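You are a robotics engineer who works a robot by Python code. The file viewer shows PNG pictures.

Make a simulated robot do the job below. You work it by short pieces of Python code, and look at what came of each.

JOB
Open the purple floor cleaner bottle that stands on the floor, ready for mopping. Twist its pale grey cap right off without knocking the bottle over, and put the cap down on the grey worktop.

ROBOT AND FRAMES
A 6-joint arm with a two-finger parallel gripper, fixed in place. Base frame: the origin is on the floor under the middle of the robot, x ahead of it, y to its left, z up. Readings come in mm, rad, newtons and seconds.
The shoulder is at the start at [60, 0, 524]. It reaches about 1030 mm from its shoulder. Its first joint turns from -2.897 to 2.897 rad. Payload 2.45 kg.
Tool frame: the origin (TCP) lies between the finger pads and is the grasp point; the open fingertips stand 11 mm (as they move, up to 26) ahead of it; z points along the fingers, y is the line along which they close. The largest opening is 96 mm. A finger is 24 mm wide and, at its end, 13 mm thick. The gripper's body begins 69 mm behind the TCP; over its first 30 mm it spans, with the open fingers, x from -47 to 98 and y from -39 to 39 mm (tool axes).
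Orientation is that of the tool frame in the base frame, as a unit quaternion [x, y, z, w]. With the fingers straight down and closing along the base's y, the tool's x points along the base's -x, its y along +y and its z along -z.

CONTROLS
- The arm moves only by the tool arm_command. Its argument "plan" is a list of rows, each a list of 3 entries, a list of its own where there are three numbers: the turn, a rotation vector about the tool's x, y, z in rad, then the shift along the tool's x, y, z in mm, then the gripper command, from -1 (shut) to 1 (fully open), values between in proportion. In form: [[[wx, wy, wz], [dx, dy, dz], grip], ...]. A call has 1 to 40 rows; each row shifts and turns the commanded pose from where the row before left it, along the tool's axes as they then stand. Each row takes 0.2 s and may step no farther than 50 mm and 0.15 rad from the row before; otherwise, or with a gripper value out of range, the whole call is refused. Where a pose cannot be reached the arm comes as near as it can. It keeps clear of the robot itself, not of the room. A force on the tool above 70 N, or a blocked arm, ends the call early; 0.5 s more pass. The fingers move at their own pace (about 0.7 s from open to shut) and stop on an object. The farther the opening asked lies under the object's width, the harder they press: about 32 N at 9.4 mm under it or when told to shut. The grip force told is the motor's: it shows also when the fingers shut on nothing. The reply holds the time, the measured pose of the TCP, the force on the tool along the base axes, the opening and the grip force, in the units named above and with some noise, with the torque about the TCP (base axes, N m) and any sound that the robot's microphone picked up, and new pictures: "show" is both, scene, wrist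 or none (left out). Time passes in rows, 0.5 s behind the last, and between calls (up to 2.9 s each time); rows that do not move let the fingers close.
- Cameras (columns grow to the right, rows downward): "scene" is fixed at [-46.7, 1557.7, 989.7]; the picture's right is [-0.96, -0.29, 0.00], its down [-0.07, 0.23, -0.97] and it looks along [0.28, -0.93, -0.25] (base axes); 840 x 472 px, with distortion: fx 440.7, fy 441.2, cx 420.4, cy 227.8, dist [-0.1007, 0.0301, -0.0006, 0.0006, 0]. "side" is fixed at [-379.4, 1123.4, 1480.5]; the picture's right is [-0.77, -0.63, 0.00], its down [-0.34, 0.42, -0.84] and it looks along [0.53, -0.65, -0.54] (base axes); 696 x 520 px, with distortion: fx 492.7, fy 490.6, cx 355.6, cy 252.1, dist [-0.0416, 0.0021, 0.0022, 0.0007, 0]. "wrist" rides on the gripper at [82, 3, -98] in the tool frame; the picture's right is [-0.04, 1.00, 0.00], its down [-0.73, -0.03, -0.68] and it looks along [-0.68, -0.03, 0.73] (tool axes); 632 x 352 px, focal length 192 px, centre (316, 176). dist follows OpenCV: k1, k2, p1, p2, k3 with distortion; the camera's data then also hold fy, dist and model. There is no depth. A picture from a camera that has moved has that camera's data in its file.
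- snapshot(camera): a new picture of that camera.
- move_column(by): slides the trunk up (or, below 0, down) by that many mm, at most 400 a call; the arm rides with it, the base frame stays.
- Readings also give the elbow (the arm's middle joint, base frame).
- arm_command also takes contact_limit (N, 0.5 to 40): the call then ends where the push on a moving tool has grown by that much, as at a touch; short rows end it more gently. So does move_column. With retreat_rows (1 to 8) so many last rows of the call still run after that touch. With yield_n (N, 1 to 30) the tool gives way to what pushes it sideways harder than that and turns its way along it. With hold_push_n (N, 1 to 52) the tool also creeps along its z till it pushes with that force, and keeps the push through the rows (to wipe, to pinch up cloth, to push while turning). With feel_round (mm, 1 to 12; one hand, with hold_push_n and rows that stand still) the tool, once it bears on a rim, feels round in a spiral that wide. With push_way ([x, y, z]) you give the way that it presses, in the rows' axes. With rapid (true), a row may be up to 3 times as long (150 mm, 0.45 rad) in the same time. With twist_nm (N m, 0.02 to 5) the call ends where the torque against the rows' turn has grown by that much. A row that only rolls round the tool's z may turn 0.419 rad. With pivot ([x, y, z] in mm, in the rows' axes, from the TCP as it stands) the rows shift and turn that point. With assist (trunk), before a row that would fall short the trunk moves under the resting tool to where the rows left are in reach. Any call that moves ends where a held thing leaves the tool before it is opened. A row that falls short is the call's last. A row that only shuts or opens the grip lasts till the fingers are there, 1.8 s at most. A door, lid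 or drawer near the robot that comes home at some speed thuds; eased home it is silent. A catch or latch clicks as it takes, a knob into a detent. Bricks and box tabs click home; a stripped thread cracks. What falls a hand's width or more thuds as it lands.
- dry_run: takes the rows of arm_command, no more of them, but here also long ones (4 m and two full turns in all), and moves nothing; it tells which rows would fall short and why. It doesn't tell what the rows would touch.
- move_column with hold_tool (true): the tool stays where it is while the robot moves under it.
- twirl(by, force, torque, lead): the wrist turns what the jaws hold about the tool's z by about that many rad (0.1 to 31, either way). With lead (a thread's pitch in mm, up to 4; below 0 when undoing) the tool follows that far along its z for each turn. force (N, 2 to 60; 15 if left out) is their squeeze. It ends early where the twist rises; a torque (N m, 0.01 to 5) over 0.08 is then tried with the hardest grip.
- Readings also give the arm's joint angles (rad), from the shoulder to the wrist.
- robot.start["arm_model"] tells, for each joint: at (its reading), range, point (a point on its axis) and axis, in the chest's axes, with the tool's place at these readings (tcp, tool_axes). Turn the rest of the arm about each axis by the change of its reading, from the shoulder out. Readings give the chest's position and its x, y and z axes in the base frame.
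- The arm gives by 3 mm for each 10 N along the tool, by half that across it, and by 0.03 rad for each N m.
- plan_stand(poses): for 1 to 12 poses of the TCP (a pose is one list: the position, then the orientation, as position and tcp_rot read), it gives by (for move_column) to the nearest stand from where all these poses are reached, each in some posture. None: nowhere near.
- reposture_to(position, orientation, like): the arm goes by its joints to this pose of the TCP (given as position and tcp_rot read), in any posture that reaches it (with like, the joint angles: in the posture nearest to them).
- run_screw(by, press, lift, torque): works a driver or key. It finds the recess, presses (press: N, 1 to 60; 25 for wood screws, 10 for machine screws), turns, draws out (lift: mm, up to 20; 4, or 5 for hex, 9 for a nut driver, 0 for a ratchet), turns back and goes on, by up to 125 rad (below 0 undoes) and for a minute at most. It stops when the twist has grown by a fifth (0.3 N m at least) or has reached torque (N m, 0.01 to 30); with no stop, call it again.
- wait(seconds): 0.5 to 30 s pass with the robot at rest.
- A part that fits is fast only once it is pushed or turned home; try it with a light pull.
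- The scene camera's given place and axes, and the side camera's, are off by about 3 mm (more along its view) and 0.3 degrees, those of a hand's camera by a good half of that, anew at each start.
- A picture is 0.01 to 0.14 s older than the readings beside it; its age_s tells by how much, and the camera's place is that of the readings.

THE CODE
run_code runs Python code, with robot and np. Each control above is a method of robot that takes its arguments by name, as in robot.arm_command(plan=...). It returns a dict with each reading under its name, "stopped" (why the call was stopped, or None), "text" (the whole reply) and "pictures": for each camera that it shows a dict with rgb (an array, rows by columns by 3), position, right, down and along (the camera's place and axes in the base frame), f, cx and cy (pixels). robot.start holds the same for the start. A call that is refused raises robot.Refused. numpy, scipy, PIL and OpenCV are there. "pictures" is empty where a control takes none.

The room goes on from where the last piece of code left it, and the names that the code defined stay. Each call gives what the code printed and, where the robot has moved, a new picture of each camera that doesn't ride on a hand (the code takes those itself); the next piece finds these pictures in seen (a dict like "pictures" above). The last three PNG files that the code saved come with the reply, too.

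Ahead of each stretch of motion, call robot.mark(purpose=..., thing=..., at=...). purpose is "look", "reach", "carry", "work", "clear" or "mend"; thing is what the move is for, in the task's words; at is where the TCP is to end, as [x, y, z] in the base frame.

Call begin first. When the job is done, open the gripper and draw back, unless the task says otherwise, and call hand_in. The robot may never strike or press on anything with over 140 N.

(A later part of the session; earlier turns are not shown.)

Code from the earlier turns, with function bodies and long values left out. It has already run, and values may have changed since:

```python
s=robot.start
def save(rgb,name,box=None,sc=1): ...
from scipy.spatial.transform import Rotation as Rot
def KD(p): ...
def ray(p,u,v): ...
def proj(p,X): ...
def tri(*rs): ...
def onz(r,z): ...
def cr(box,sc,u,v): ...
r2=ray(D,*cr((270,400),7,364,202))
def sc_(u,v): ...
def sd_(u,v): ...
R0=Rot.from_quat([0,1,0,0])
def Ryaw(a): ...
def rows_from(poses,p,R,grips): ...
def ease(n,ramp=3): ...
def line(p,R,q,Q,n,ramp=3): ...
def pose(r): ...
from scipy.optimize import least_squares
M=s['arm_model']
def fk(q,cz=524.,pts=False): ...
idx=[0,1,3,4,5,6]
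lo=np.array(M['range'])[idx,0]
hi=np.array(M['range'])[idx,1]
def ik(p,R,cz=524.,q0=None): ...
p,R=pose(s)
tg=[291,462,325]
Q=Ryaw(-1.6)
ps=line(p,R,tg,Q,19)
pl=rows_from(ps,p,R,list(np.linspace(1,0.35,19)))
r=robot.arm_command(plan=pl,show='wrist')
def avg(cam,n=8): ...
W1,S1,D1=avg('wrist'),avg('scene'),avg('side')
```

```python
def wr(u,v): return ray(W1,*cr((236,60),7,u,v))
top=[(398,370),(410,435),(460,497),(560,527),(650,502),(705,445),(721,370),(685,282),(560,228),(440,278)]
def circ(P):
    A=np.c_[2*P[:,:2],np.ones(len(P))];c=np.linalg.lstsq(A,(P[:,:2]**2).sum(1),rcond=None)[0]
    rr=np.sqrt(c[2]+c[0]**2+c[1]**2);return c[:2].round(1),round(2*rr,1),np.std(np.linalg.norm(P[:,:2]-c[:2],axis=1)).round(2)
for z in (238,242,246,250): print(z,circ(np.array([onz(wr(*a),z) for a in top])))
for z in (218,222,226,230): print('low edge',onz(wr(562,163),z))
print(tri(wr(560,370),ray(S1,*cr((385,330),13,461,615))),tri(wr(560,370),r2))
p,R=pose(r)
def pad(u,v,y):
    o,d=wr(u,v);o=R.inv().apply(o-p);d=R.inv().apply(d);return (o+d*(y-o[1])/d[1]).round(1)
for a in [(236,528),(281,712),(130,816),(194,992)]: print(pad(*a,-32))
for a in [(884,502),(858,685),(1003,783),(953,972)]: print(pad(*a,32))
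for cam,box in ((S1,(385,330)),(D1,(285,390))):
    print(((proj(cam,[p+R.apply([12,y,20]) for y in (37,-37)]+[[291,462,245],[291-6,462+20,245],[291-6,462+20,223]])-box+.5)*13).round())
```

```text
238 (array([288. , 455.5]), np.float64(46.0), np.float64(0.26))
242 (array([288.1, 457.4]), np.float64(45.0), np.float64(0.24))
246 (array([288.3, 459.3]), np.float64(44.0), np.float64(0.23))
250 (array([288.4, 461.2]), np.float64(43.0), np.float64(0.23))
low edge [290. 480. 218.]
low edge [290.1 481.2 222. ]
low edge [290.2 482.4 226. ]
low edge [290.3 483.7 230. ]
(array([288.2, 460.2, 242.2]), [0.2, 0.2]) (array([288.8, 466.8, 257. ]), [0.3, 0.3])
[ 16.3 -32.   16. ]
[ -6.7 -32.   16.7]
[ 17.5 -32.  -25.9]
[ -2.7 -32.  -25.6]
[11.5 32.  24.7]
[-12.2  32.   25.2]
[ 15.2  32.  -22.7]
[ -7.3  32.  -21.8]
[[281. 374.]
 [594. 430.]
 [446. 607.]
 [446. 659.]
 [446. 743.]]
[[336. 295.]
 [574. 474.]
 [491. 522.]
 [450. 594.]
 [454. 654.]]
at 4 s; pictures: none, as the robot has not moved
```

```python
p,R=pose(r)
pl=rows_from(line(p,R,[289.6,459.3,252],Ryaw(-1.6),7,2),p,R,0.35)
r=robot.arm_command(plan=pl,show='none');print(r['text'])
W2,S2,D2=avg('wrist'),avg('scene'),avg('side')
save(W2['rgb'],'w.png',(236,90,396,240),7)
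save(S2['rgb'],'a.png',(385,340,455,420),13)
save(D2['rgb'],'b.png',(285,395,355,465),13)
```

```text
clock: 6.3
position: [289.5, 460.5, 250.7]
tcp_rot: [0.717, 0.697, -0.001, -0.001]
force: [0.7, 0.4, 0.3]
moment: [0.0, -0.03, -0.01]
grip_width: 64.0
grip_force: 0.0
joint angles: [-1.107, 0.749, 0.0, 1.95, 0.007, 0.445, 2.698]
elbow: [200.2, 279.3, 804.3]
joints allow a turn about the tool's z of: [0.175, -5.585]
trunk travel left (down, up): [-59.0, 91.0]
chest position: [0.4, 0.7, 524.0]
chest axes: [[1.0, 0.0, 0.0], [0.0, 1.0, -0.0004], [0.0, 0.0004, 1.0]]
at 6 s; pictures: scene, side, w.png, a.png, b.png
```

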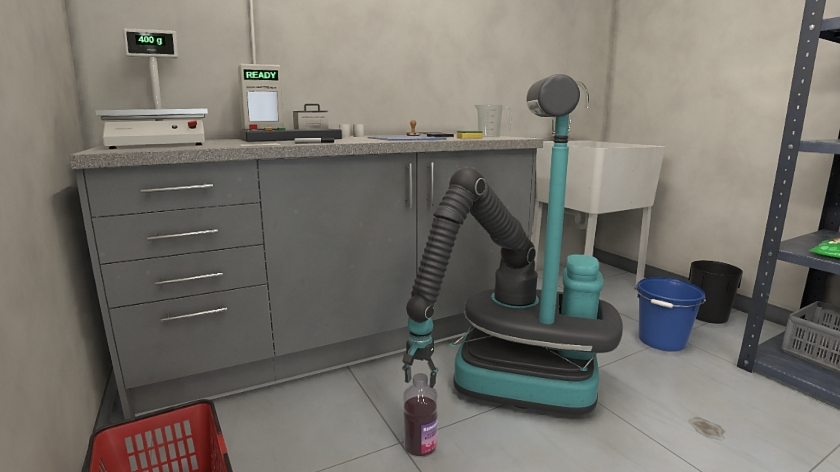

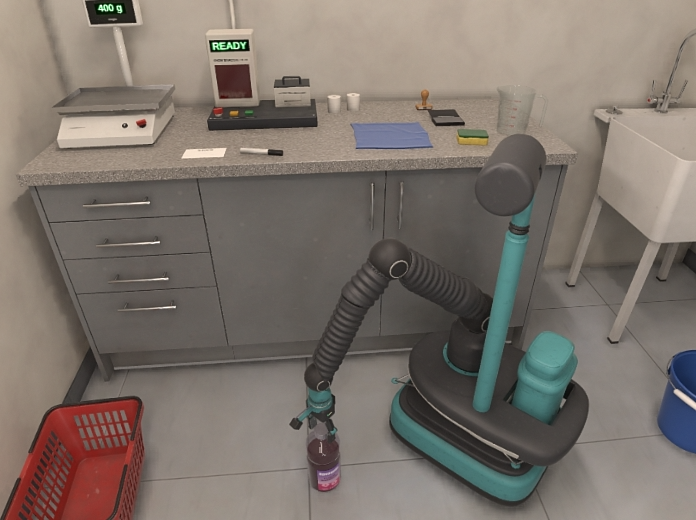

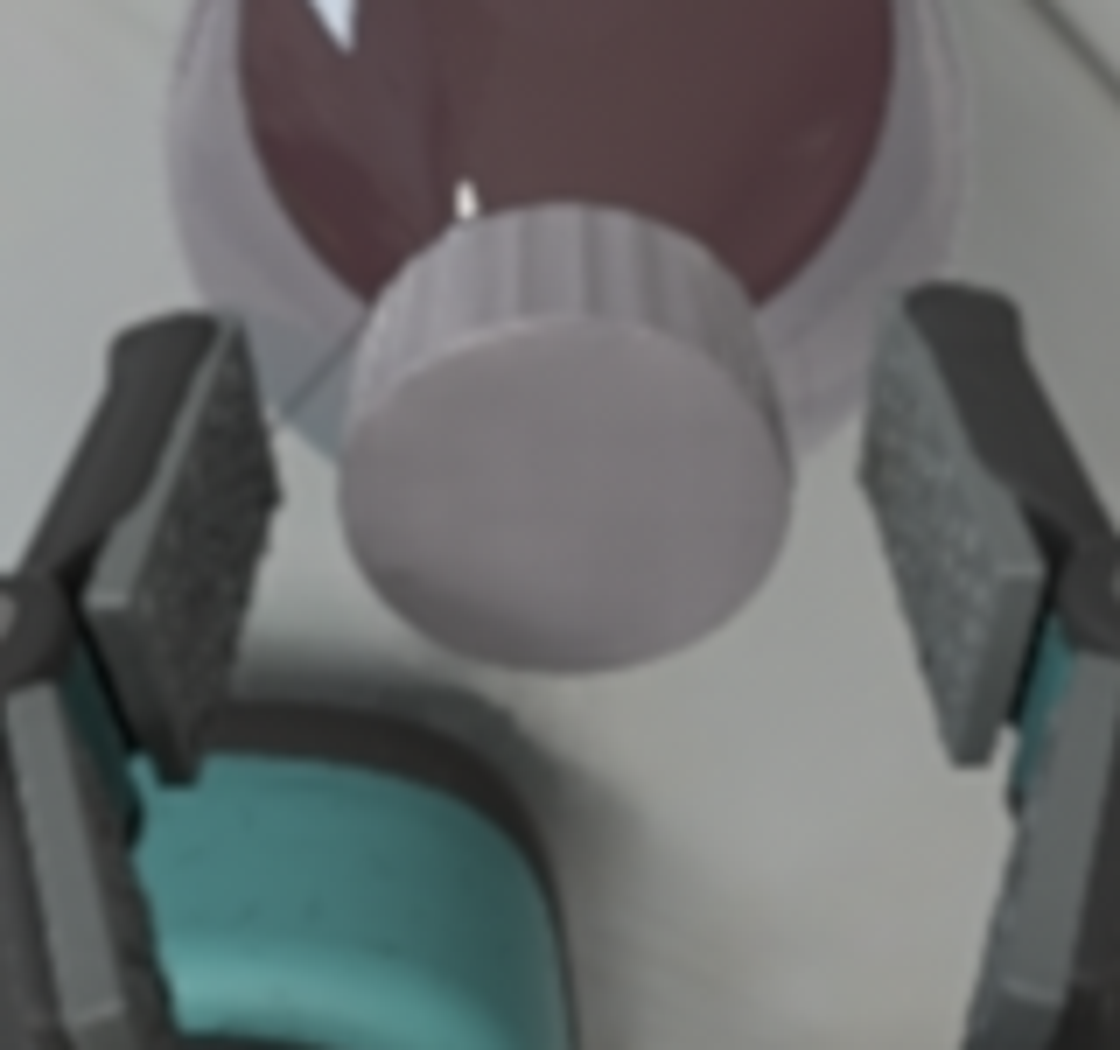

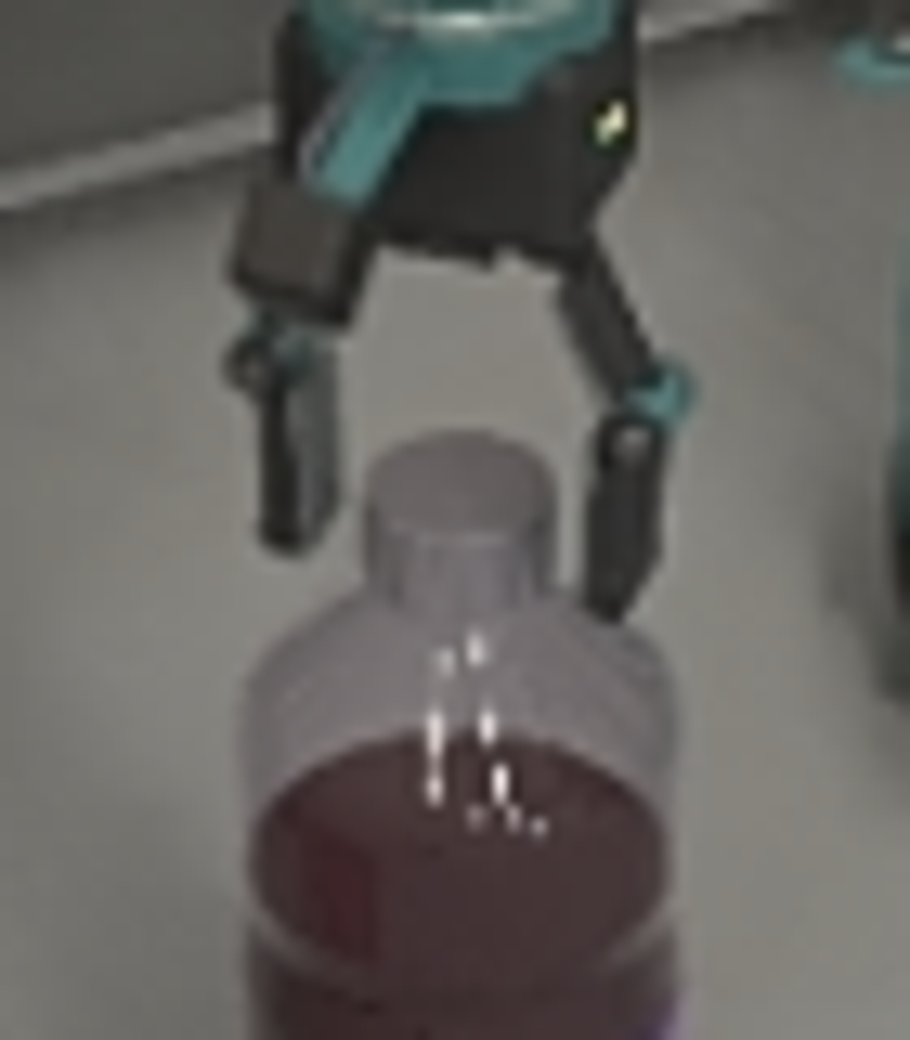

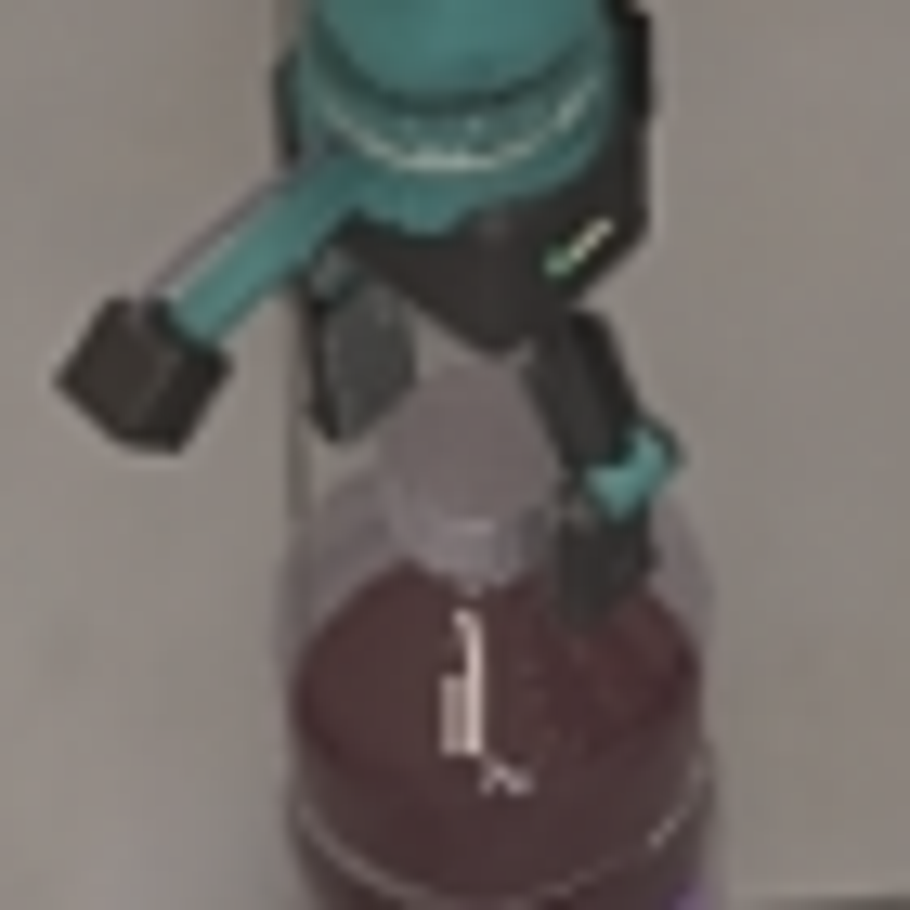

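```python
def wr2(u,v): return ray(W2,*cr((236,90),7,u,v))
top2=[(339,497),(365,582),(450,652),(565,675),(690,643),(770,565),(795,480),(735,375),(570,318),(400,385)]
for z in (242,244,246,248,250): print(z,circ(np.array([onz(wr2(*a),z) for a in top2])),circ(np.array([onz(wr(*a),z) for a in top])))
for z in (220,222,224,226,228): print('low edge',onz(wr2(565,202),z))
print(W2['position'],W2['along'])
p,R=pose(r)
print(R.inv().apply(W2['position']-p))
```

```text
242 (array([289.2, 455.5]), np.float64(45.8), np.float64(0.36)) (array([288.1, 457.4]), np.float64(45.0), np.float64(0.24))
244 (array([289.3, 457.1]), np.float64(44.9), np.float64(0.35)) (array([288.2, 458.3]), np.float64(44.5), np.float64(0.23))
246 (array([289.4, 458.7]), np.float64(44.0), np.float64(0.34)) (array([288.3, 459.3]), np.float64(44.0), np.float64(0.23))
248 (array([289.6, 460.3]), np.float64(43.2), np.float64(0.32)) (array([288.3, 460.2]), np.float64(43.5), np.float64(0.24))
250 (array([289.7, 462. ]), np.float64(42.4), np.float64(0.33)) (array([288.4, 461.2]), np.float64(43.0), np.float64(0.23))
low edge [290.7 478.9 220. ]
low edge [290.8 479.9 222. ]
low edge [290.9 480.9 224. ]
low edge [291.  481.8 226. ]
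low edge [291.  482.8 228. ]
[295.3 541.4 348.5] [-0.0496 -0.6763 -0.7349]
[ 81.02776478   3.2329697  -97.81277648]
at 6 s; pictures: none, as the robot has not moved
```

```python
Z=[0,0,0]
r=robot.arm_command(plan=[[Z,Z,-1],[Z,Z,-1]],show='wrist');print(r['text'])
save(r['pictures']['wrist']['rgb'],'w.png',(216,20,416,240),5)
```

```text
clock: 7.8
position: [289.5, 460.6, 250.8]
tcp_rot: [0.717, 0.697, 0.001, -0.001]
force: [-0.4, 0.5, -0.2]
mean force: [0.43, -0.01, 0.24]
moment: [0.01, 0.03, 0.05]
grip_width: 42.9
grip_force: 31.0
joint angles: [-1.108, 0.747, 0.0, 1.951, 0.0, 0.442, 2.707]
elbow: [199.8, 280.1, 802.0]
joints allow a turn about the tool's z of: [0.175, -5.585]
trunk travel left (down, up): [-59.0, 91.0]
chest position: [0.4, 0.7, 524.0]
chest axes: [[1.0, 0.0, -0.0001], [0.0, 1.0, -0.0004], [0.0001, 0.0004, 1.0]]
at 8 s; pictures: scene, side, w.png
```

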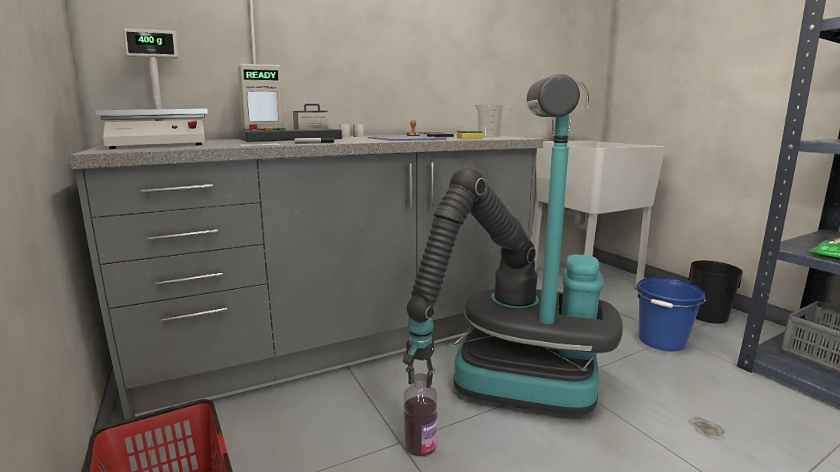

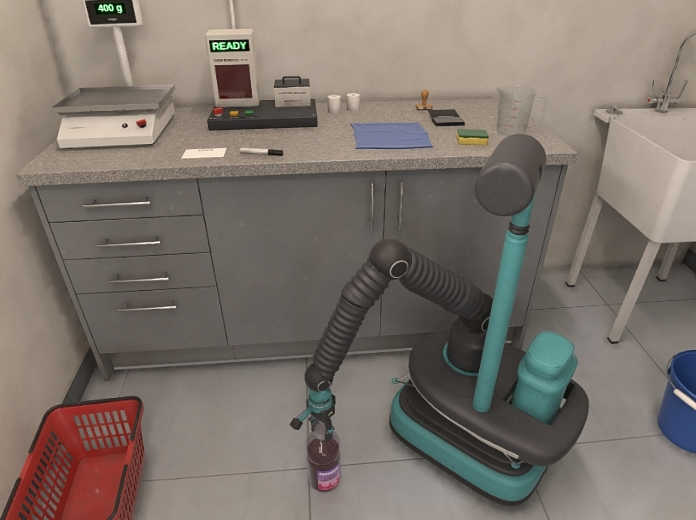

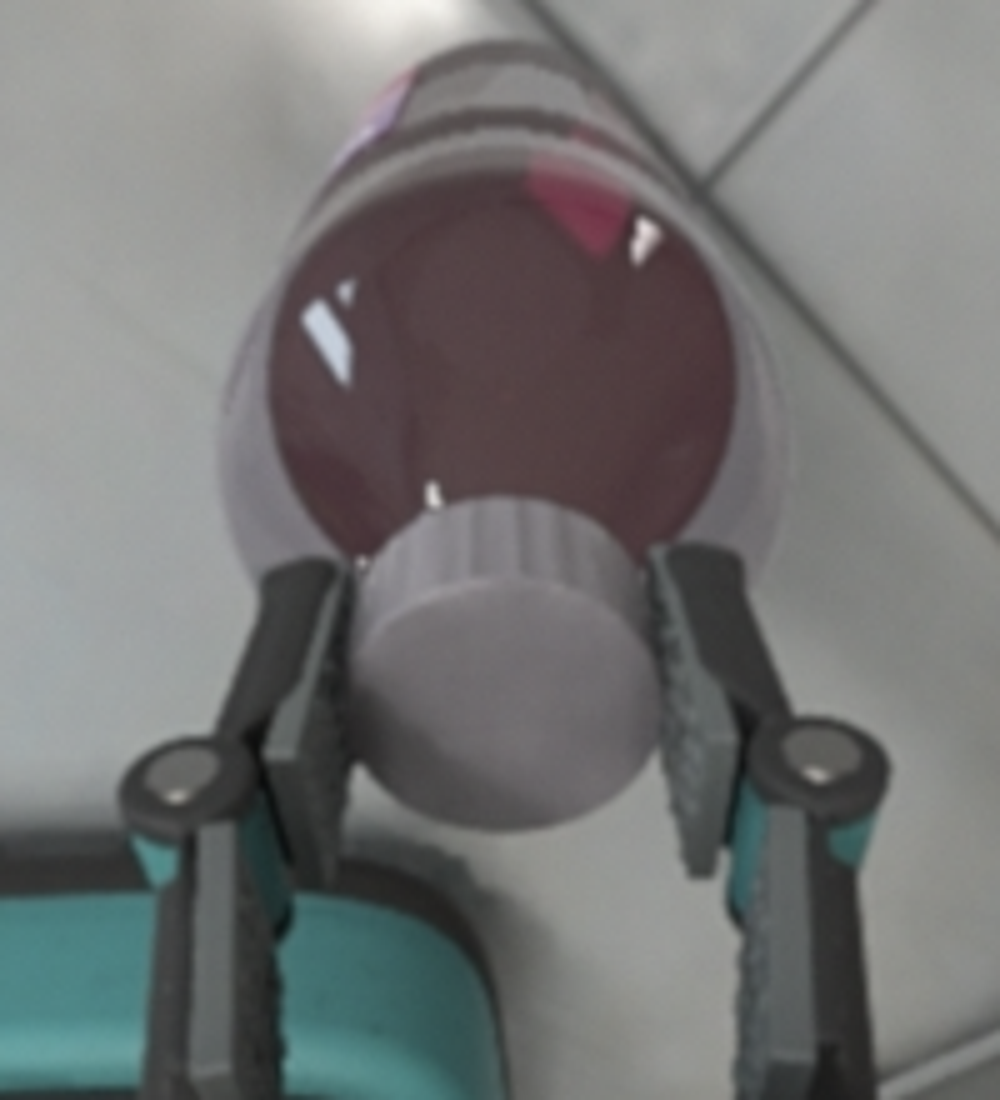

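```python
def look(r=None):
    global Wn,Sn,Dn
    Wn,Sn,Dn=avg('wrist',3),avg('scene',5),avg('side',5)
    save(Wn['rgb'],'w.png',(216,20,416,240),4)
    a=np.hstack([S2['rgb'][355:465,390:450],Sn['rgb'][355:465,390:450],D2['rgb'][395:505,295:355],Dn['rgb'][395:505,295:355]])
    save(a,'a.png',sc=6.5)
robot.mark(purpose='work',thing='pale grey cap of the floor cleaner bottle',at=[289.5,460.5,251])
r=robot.arm_command(plan=[[Z,Z,-1]]*5+[[[0,0,-0.07],Z,-1]]*5,hold_push_n=25,show='none');print(r['text'])
look()
```

```text
clock: 10.2
position: [289.8, 461.0, 251.0]
tcp_rot: [0.59, 0.807, 0.001, 0.001]
force: [0.5, -3.0, 26.0]
moment: [-0.14, 0.15, -0.26]
grip_width: 42.9
grip_force: 32.0
joint angles: [-1.11, 0.75, 0.0, 1.948, -0.005, 0.443, 2.377]
elbow: [198.7, 281.7, 803.0]
joints allow a turn about the tool's z of: [0.524, -5.236]
trunk travel left (down, up): [-59.0, 91.0]
chest position: [0.2, 0.3, 524.1]
chest axes: [[1.0, 0.0, 0.0005], [0.0, 1.0, 0.0007], [-0.0005, -0.0007, 1.0]]
at 10 s; pictures: scene, side, w.png, a.png
```

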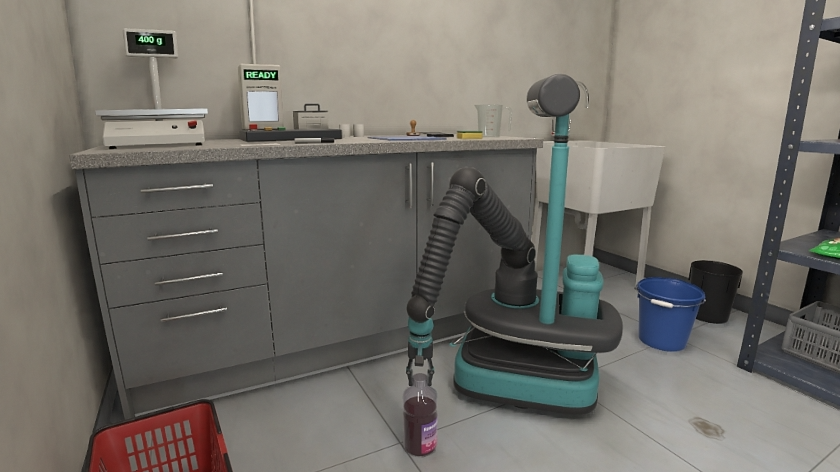

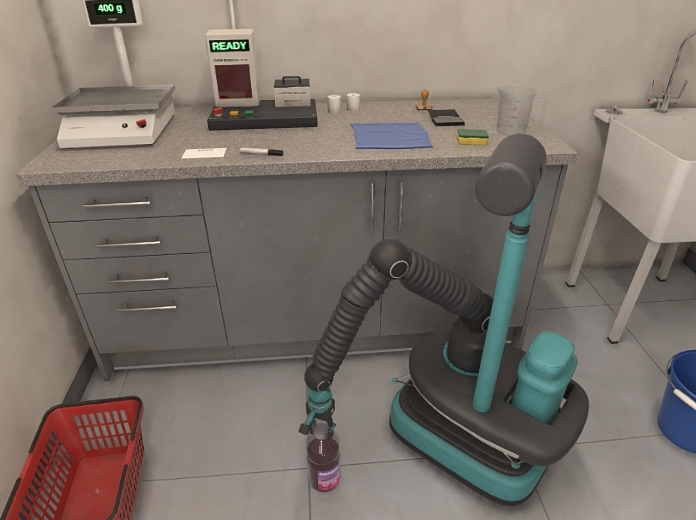

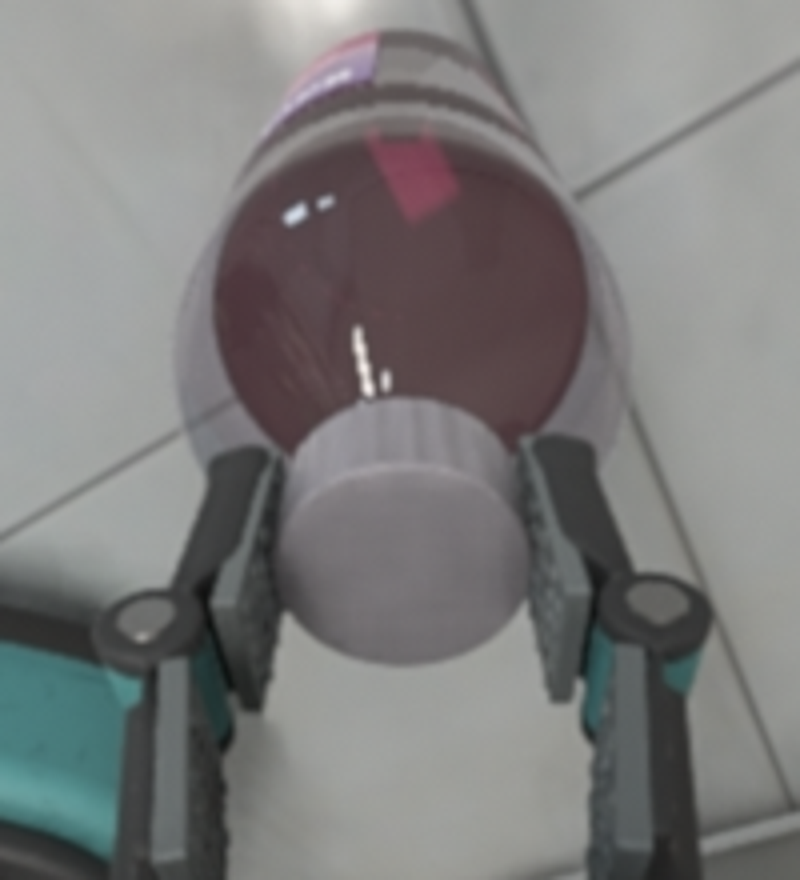

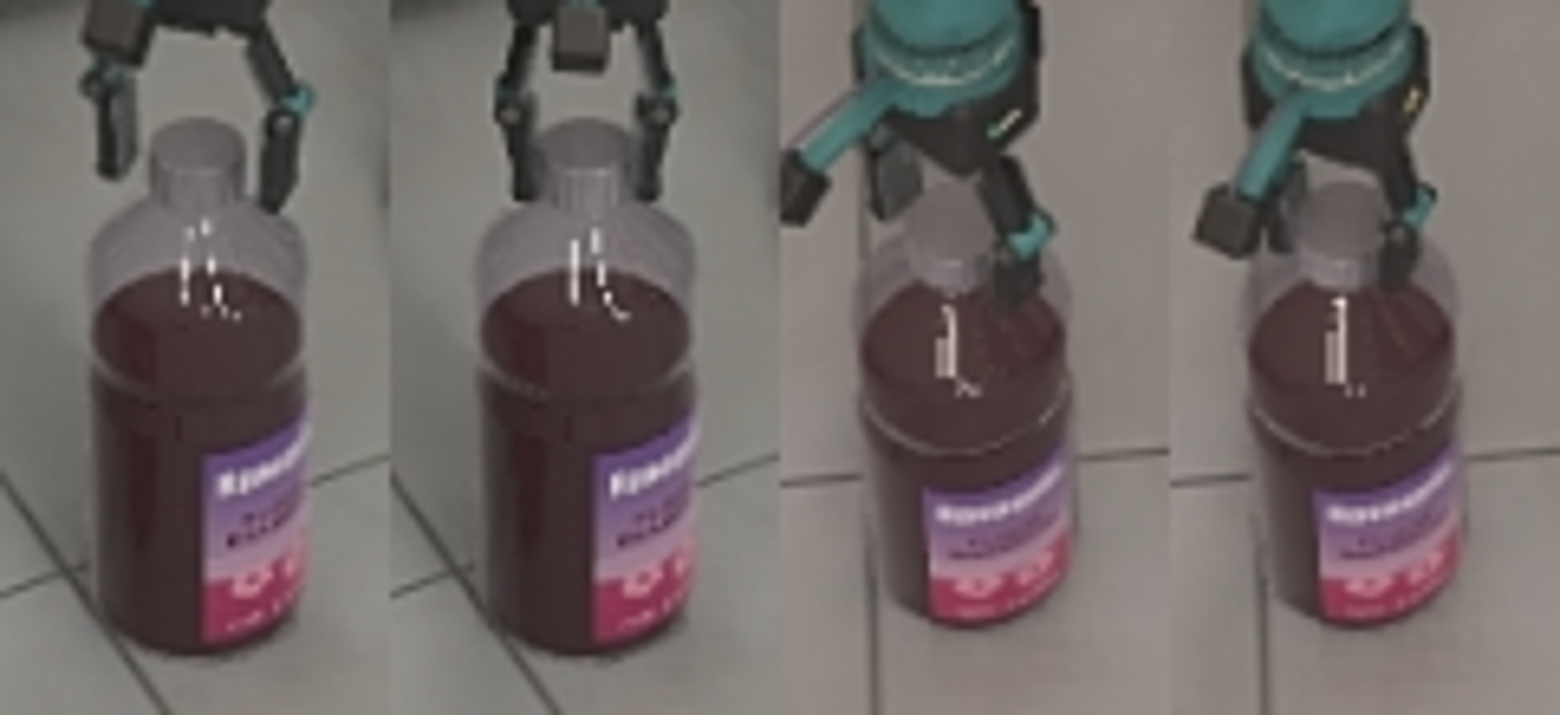

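```python
r=robot.arm_command(plan=[[[0,0,-a],Z,-1] for a in [0.1,0.15,0.2,0.25,0.25,0.25,0.25,0.2]],hold_push_n=20,show='none');print(r['text'])
look()
```

```text
clock: 12.2
position: [288.5, 459.3, 252.7]
tcp_rot: [-0.196, 0.981, 0.002, 0.0]
force: [-2.4, -5.5, 18.2]
moment: [0.0, 0.06, -0.08]
grip_width: 42.9
grip_force: 31.7
joint angles: [-1.107, 0.745, 0.0, 1.953, 0.007, 0.44, 0.707]
elbow: [194.8, 282.1, 803.0]
joints allow a turn about the tool's z of: [2.269, -3.665]
trunk travel left (down, up): [-59.0, 91.0]
chest position: [0.3, 0.4, 524.0]
chest axes: [[1.0, 0.0, 0.0004], [0.0, 1.0, 0.0004], [-0.0004, -0.0004, 1.0]]
at 12 s; pictures: scene, side, w.png, a.png
```

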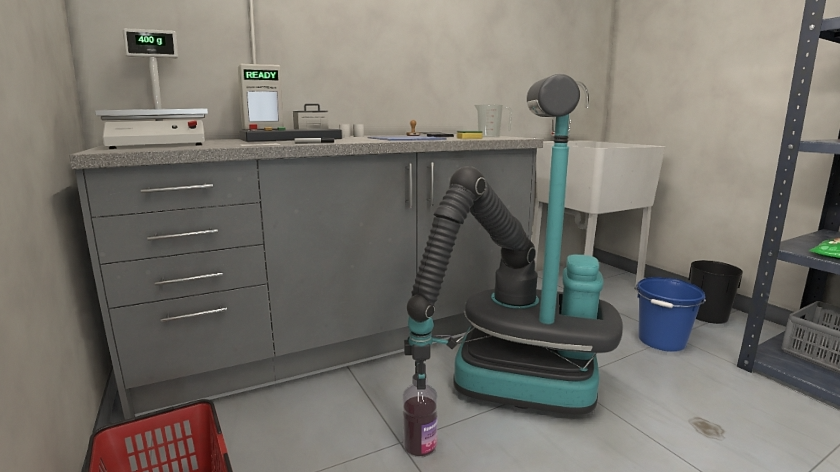

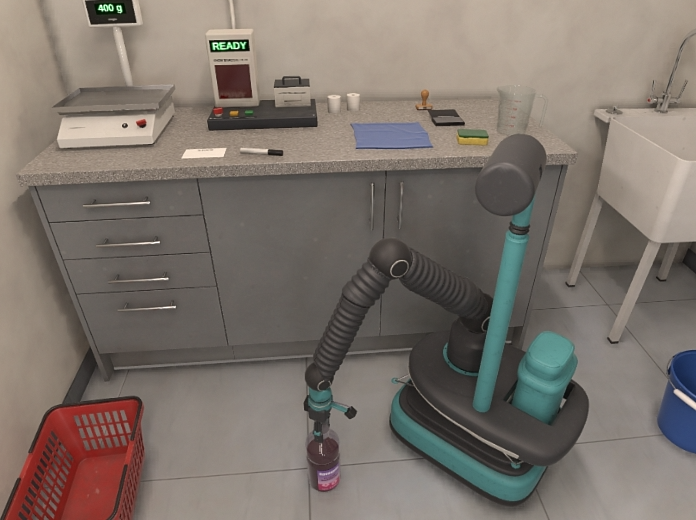

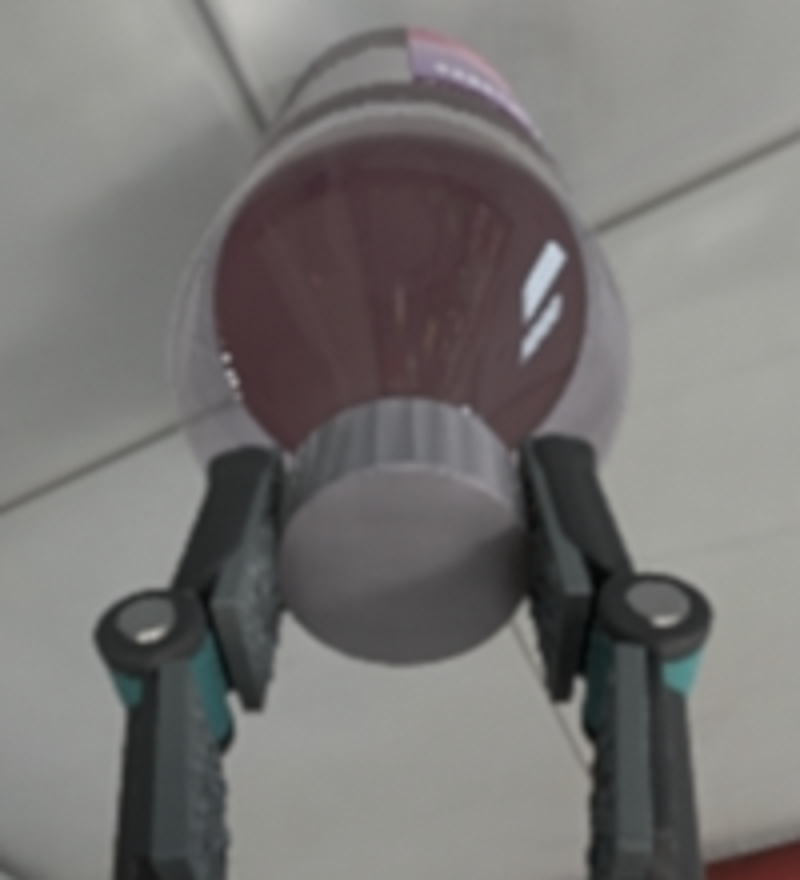

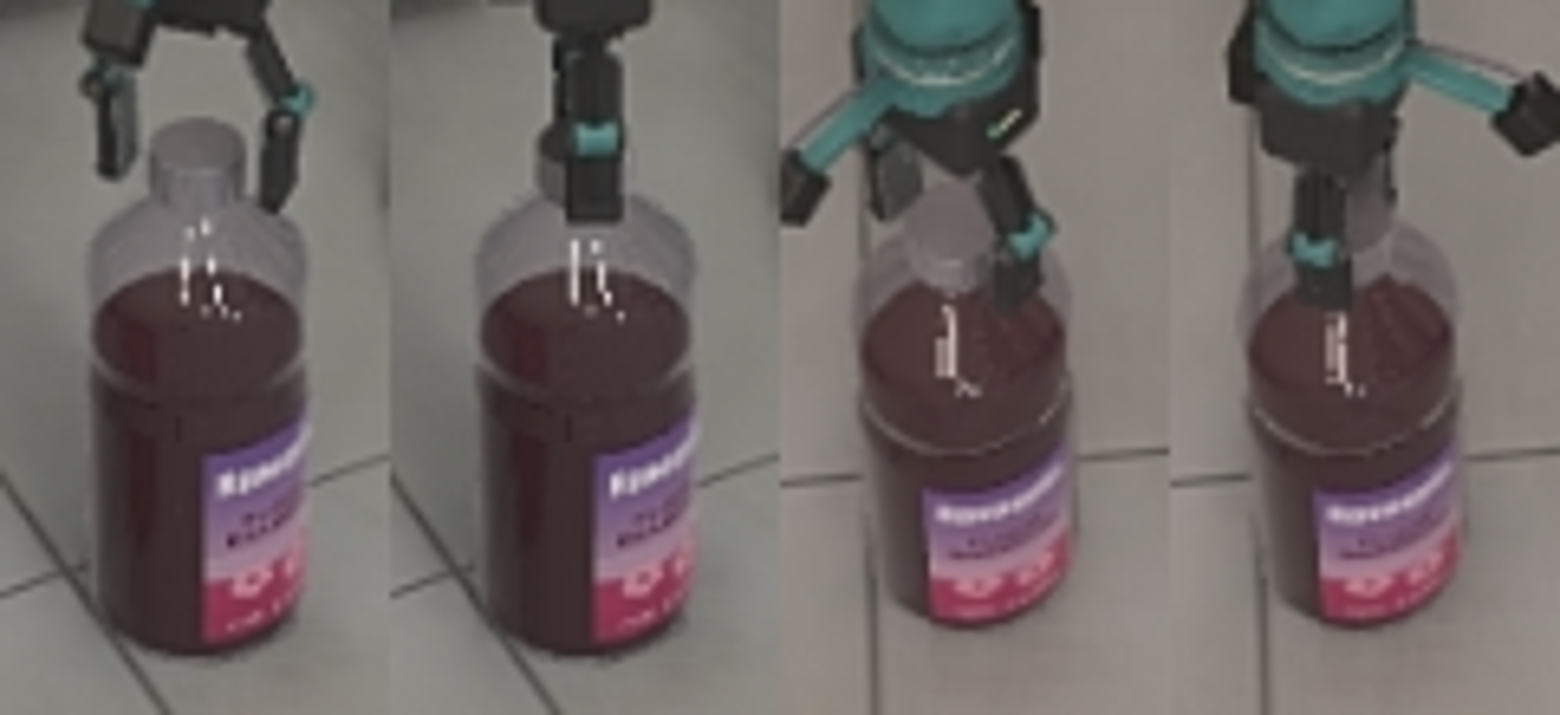

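```python
r=robot.arm_command(plan=[[[0,0,-a],Z,-1] for a in [0.15,0.25]+[0.3]*9+[0.25,0.15]],hold_push_n=3,show='none');print(r['text'])
look()
```

```text
clock: 15.4
position: [289.2, 461.4, 254.5]
tcp_rot: [0.929, 0.37, 0.002, -0.001]
force: [2.5, 2.2, 1.7]
moment: [0.03, -0.09, 0.0]
grip_width: 42.9
grip_force: 31.8
joint angles: [-1.112, 0.742, 0.0, 1.948, -0.009, 0.447, -2.78]
elbow: [199.0, 276.0, 804.3]
joints allow a turn about the tool's z of: [5.76, -0.175]
trunk travel left (down, up): [-59.0, 91.0]
chest position: [0.4, 0.7, 524.0]
chest axes: [[1.0, 0.0, 0.0], [0.0, 1.0, -0.0004], [0.0, 0.0004, 1.0]]
at 15 s; pictures: scene, side, w.png, a.png
```

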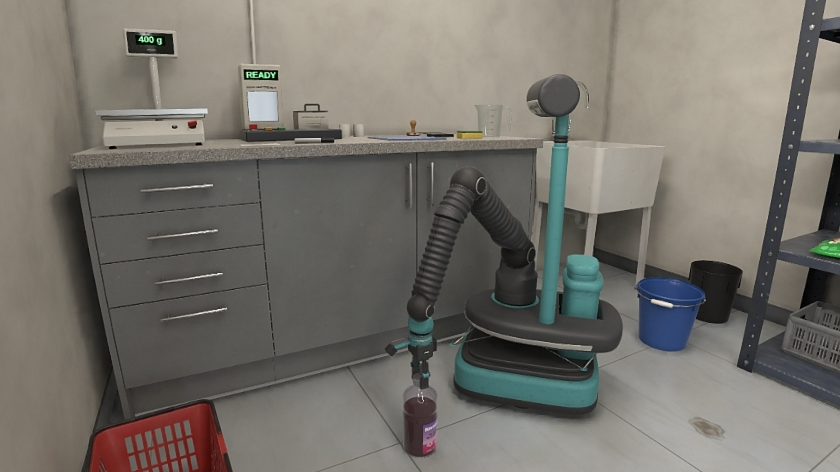

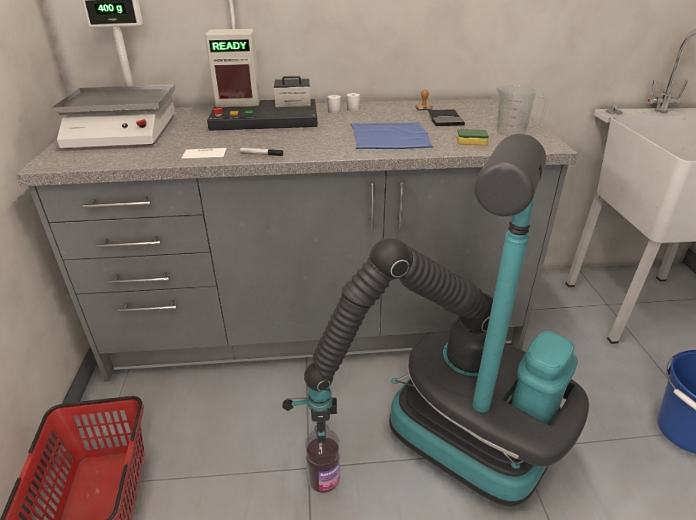

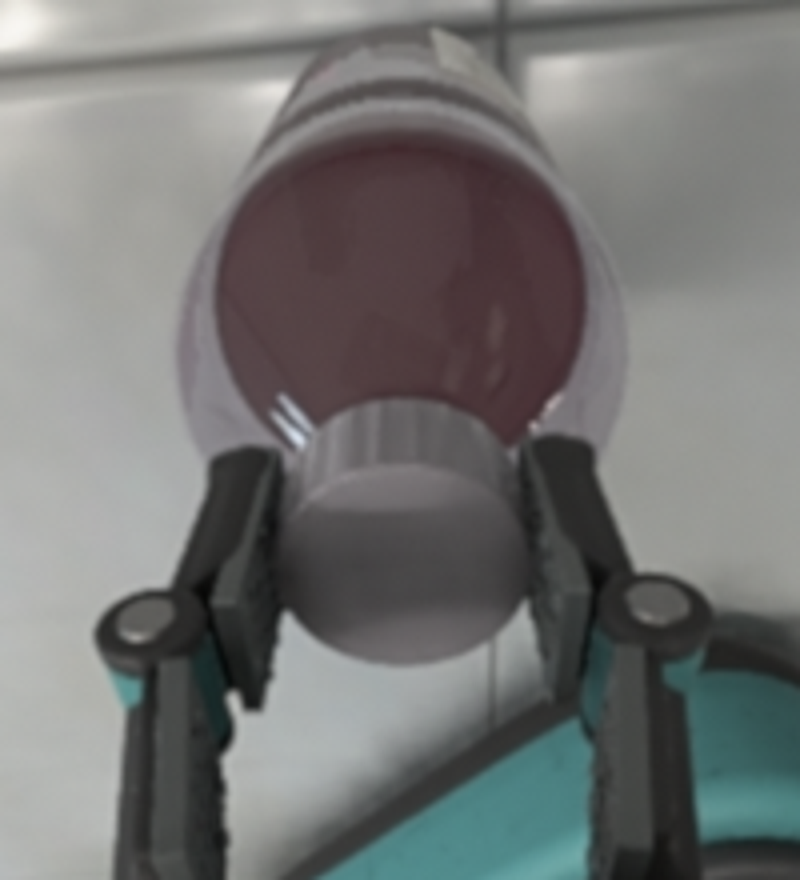

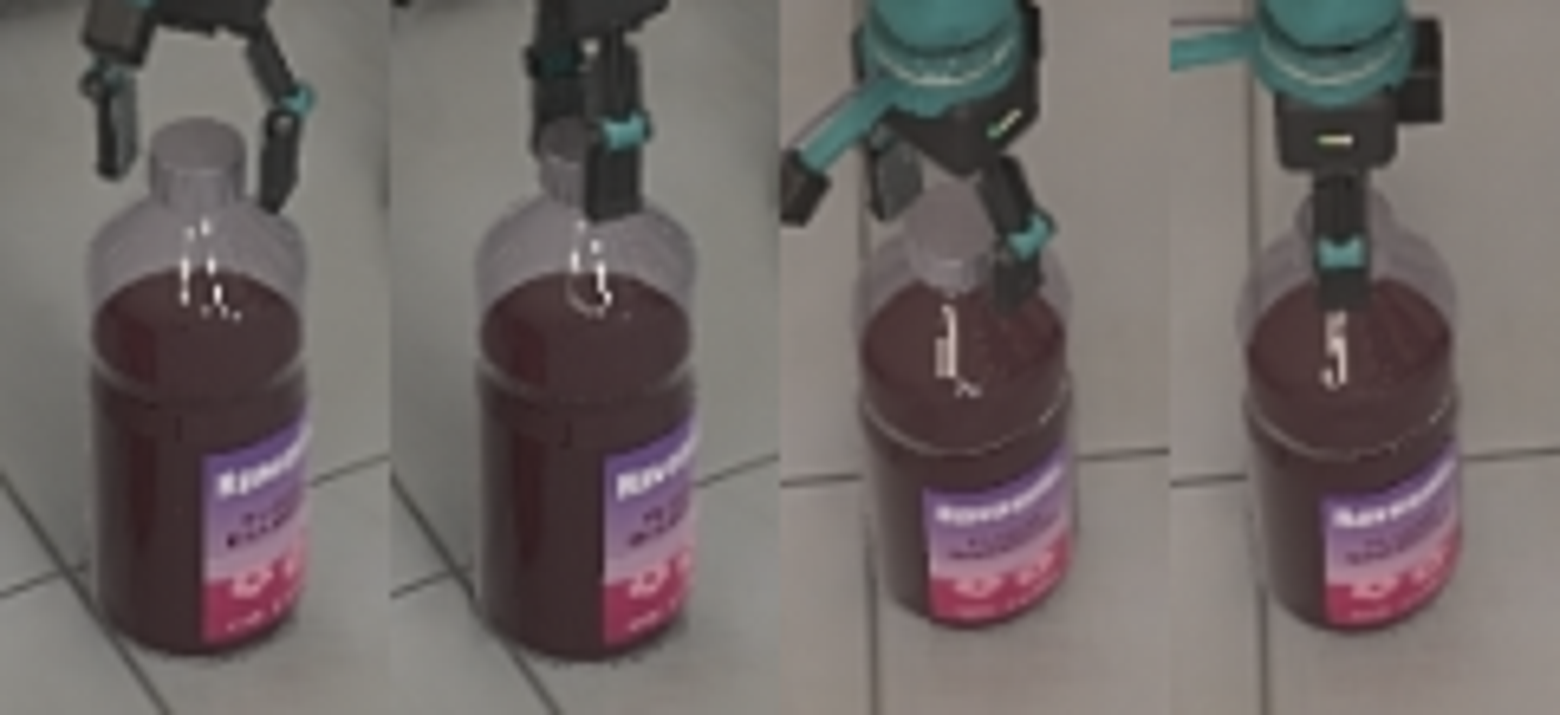

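```python
r=robot.arm_command(plan=[[Z,[0,0,-1.2],-1]]*2+[[Z,Z,-1]]*3,show='none');print(r['text'])
look()
```

```text
clock: 16.4
position: [289.3, 460.2, 254.0]
tcp_rot: [0.929, 0.37, 0.001, 0.0]
force: [2.0, 2.6, 1.0]
mean force: [1.56, 1.88, 0.09]
moment: [0.02, -0.02, 0.01]
grip_width: 42.9
grip_force: 32.1
joint angles: [-1.112, 0.738, 0.0, 1.951, -0.01, 0.449, -2.779]
elbow: [198.6, 274.5, 803.5]
joints allow a turn about the tool's z of: [5.76, -0.175]
trunk travel left (down, up): [-59.0, 91.0]
chest position: [0.4, 0.7, 524.0]
chest axes: [[1.0, 0.0, -0.0001], [0.0, 1.0, -0.0004], [0.0001, 0.0004, 1.0]]
at 16 s; pictures: scene, side, w.png, a.png
```

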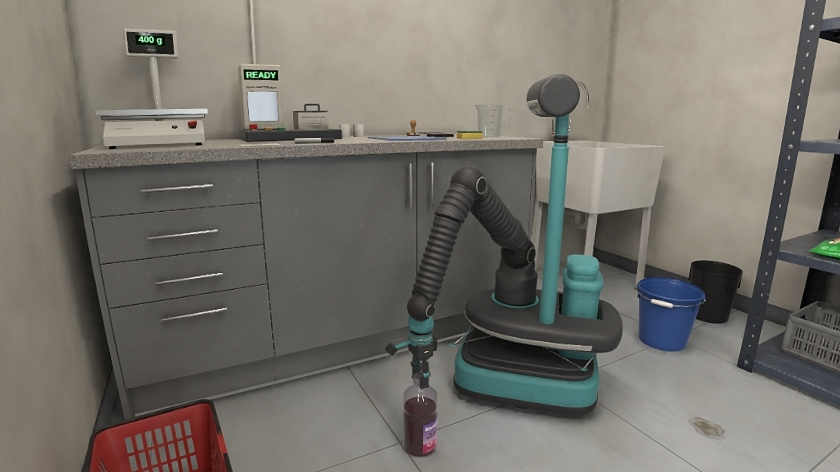

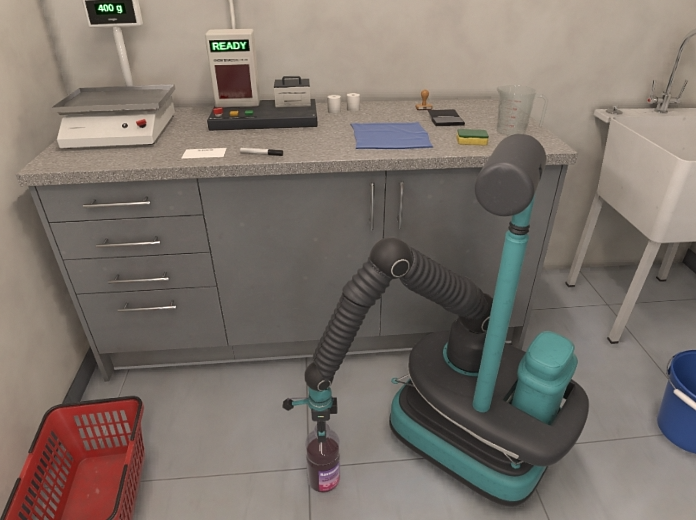

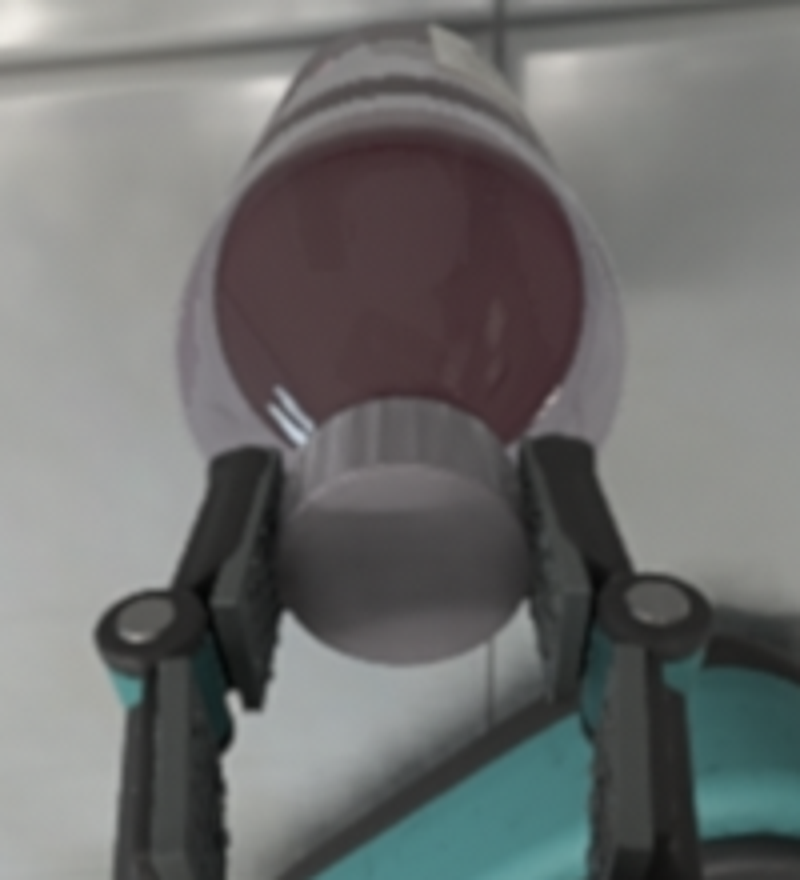

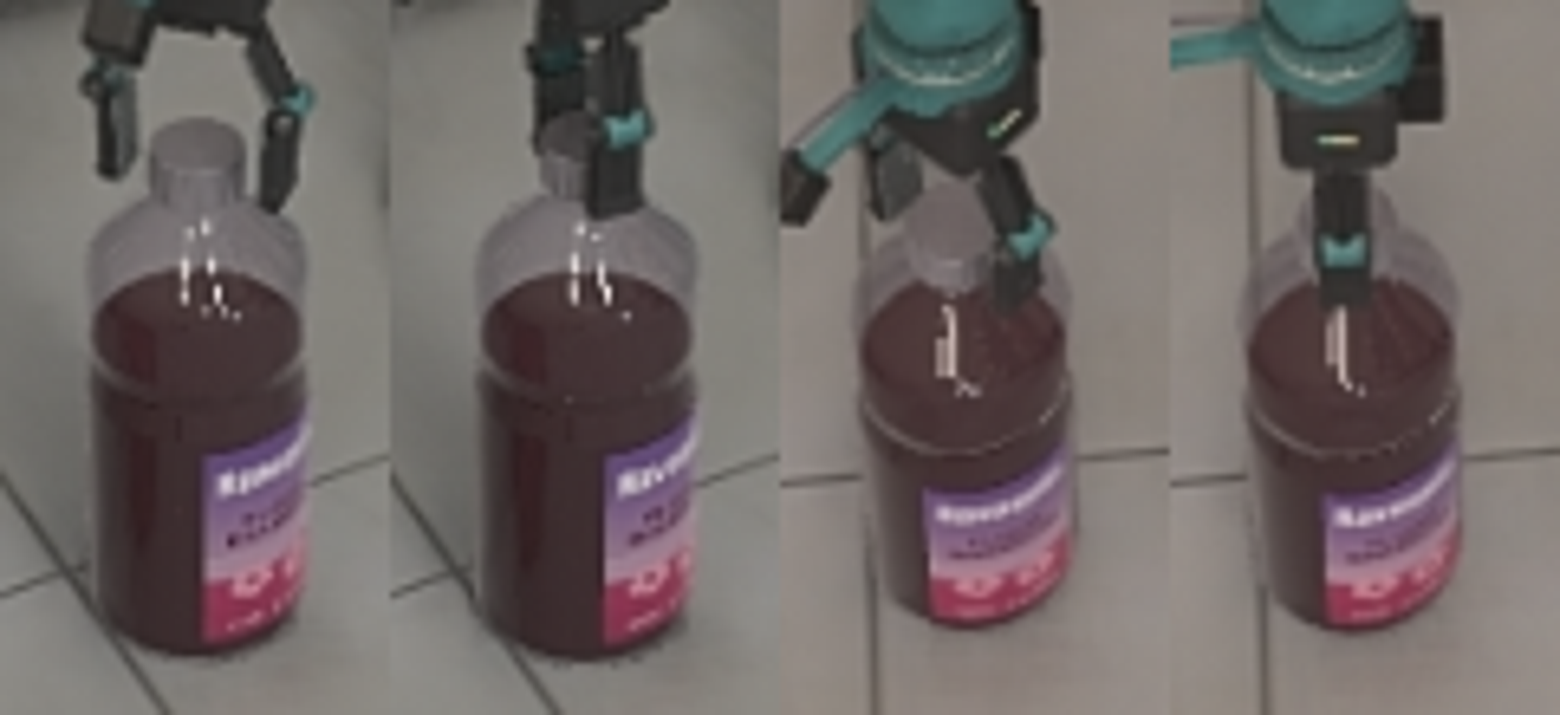

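```python
p,R=pose(r)
d=[float(x) for x in R.inv().apply([0.35,0.5,1.4])]
r=robot.arm_command(plan=[[Z,d,-1]]*2+[[Z,Z,-1]]*3,show='none');print(r['text'])
look()
```

```text
clock: 17.5
position: [288.8, 461.2, 257.1]
tcp_rot: [0.929, 0.37, 0.002, 0.001]
force: [1.2, 2.4, -1.0]
mean force: [1.68, 1.56, -1.31]
moment: [-0.01, -0.03, 0.03]
grip_width: 42.9
grip_force: 32.6
joint angles: [-1.112, 0.737, 0.0, 1.946, -0.01, 0.459, -2.779]
elbow: [199.5, 275.8, 805.5]
joints allow a turn about the tool's z of: [5.76, -0.175]
trunk travel left (down, up): [-59.0, 91.0]
chest position: [0.4, 0.7, 524.0]
chest axes: [[1.0, 0.0, -0.0001], [0.0, 1.0, -0.0004], [0.0001, 0.0004, 1.0]]
at 18 s; pictures: scene, side, w.png, a.png
```

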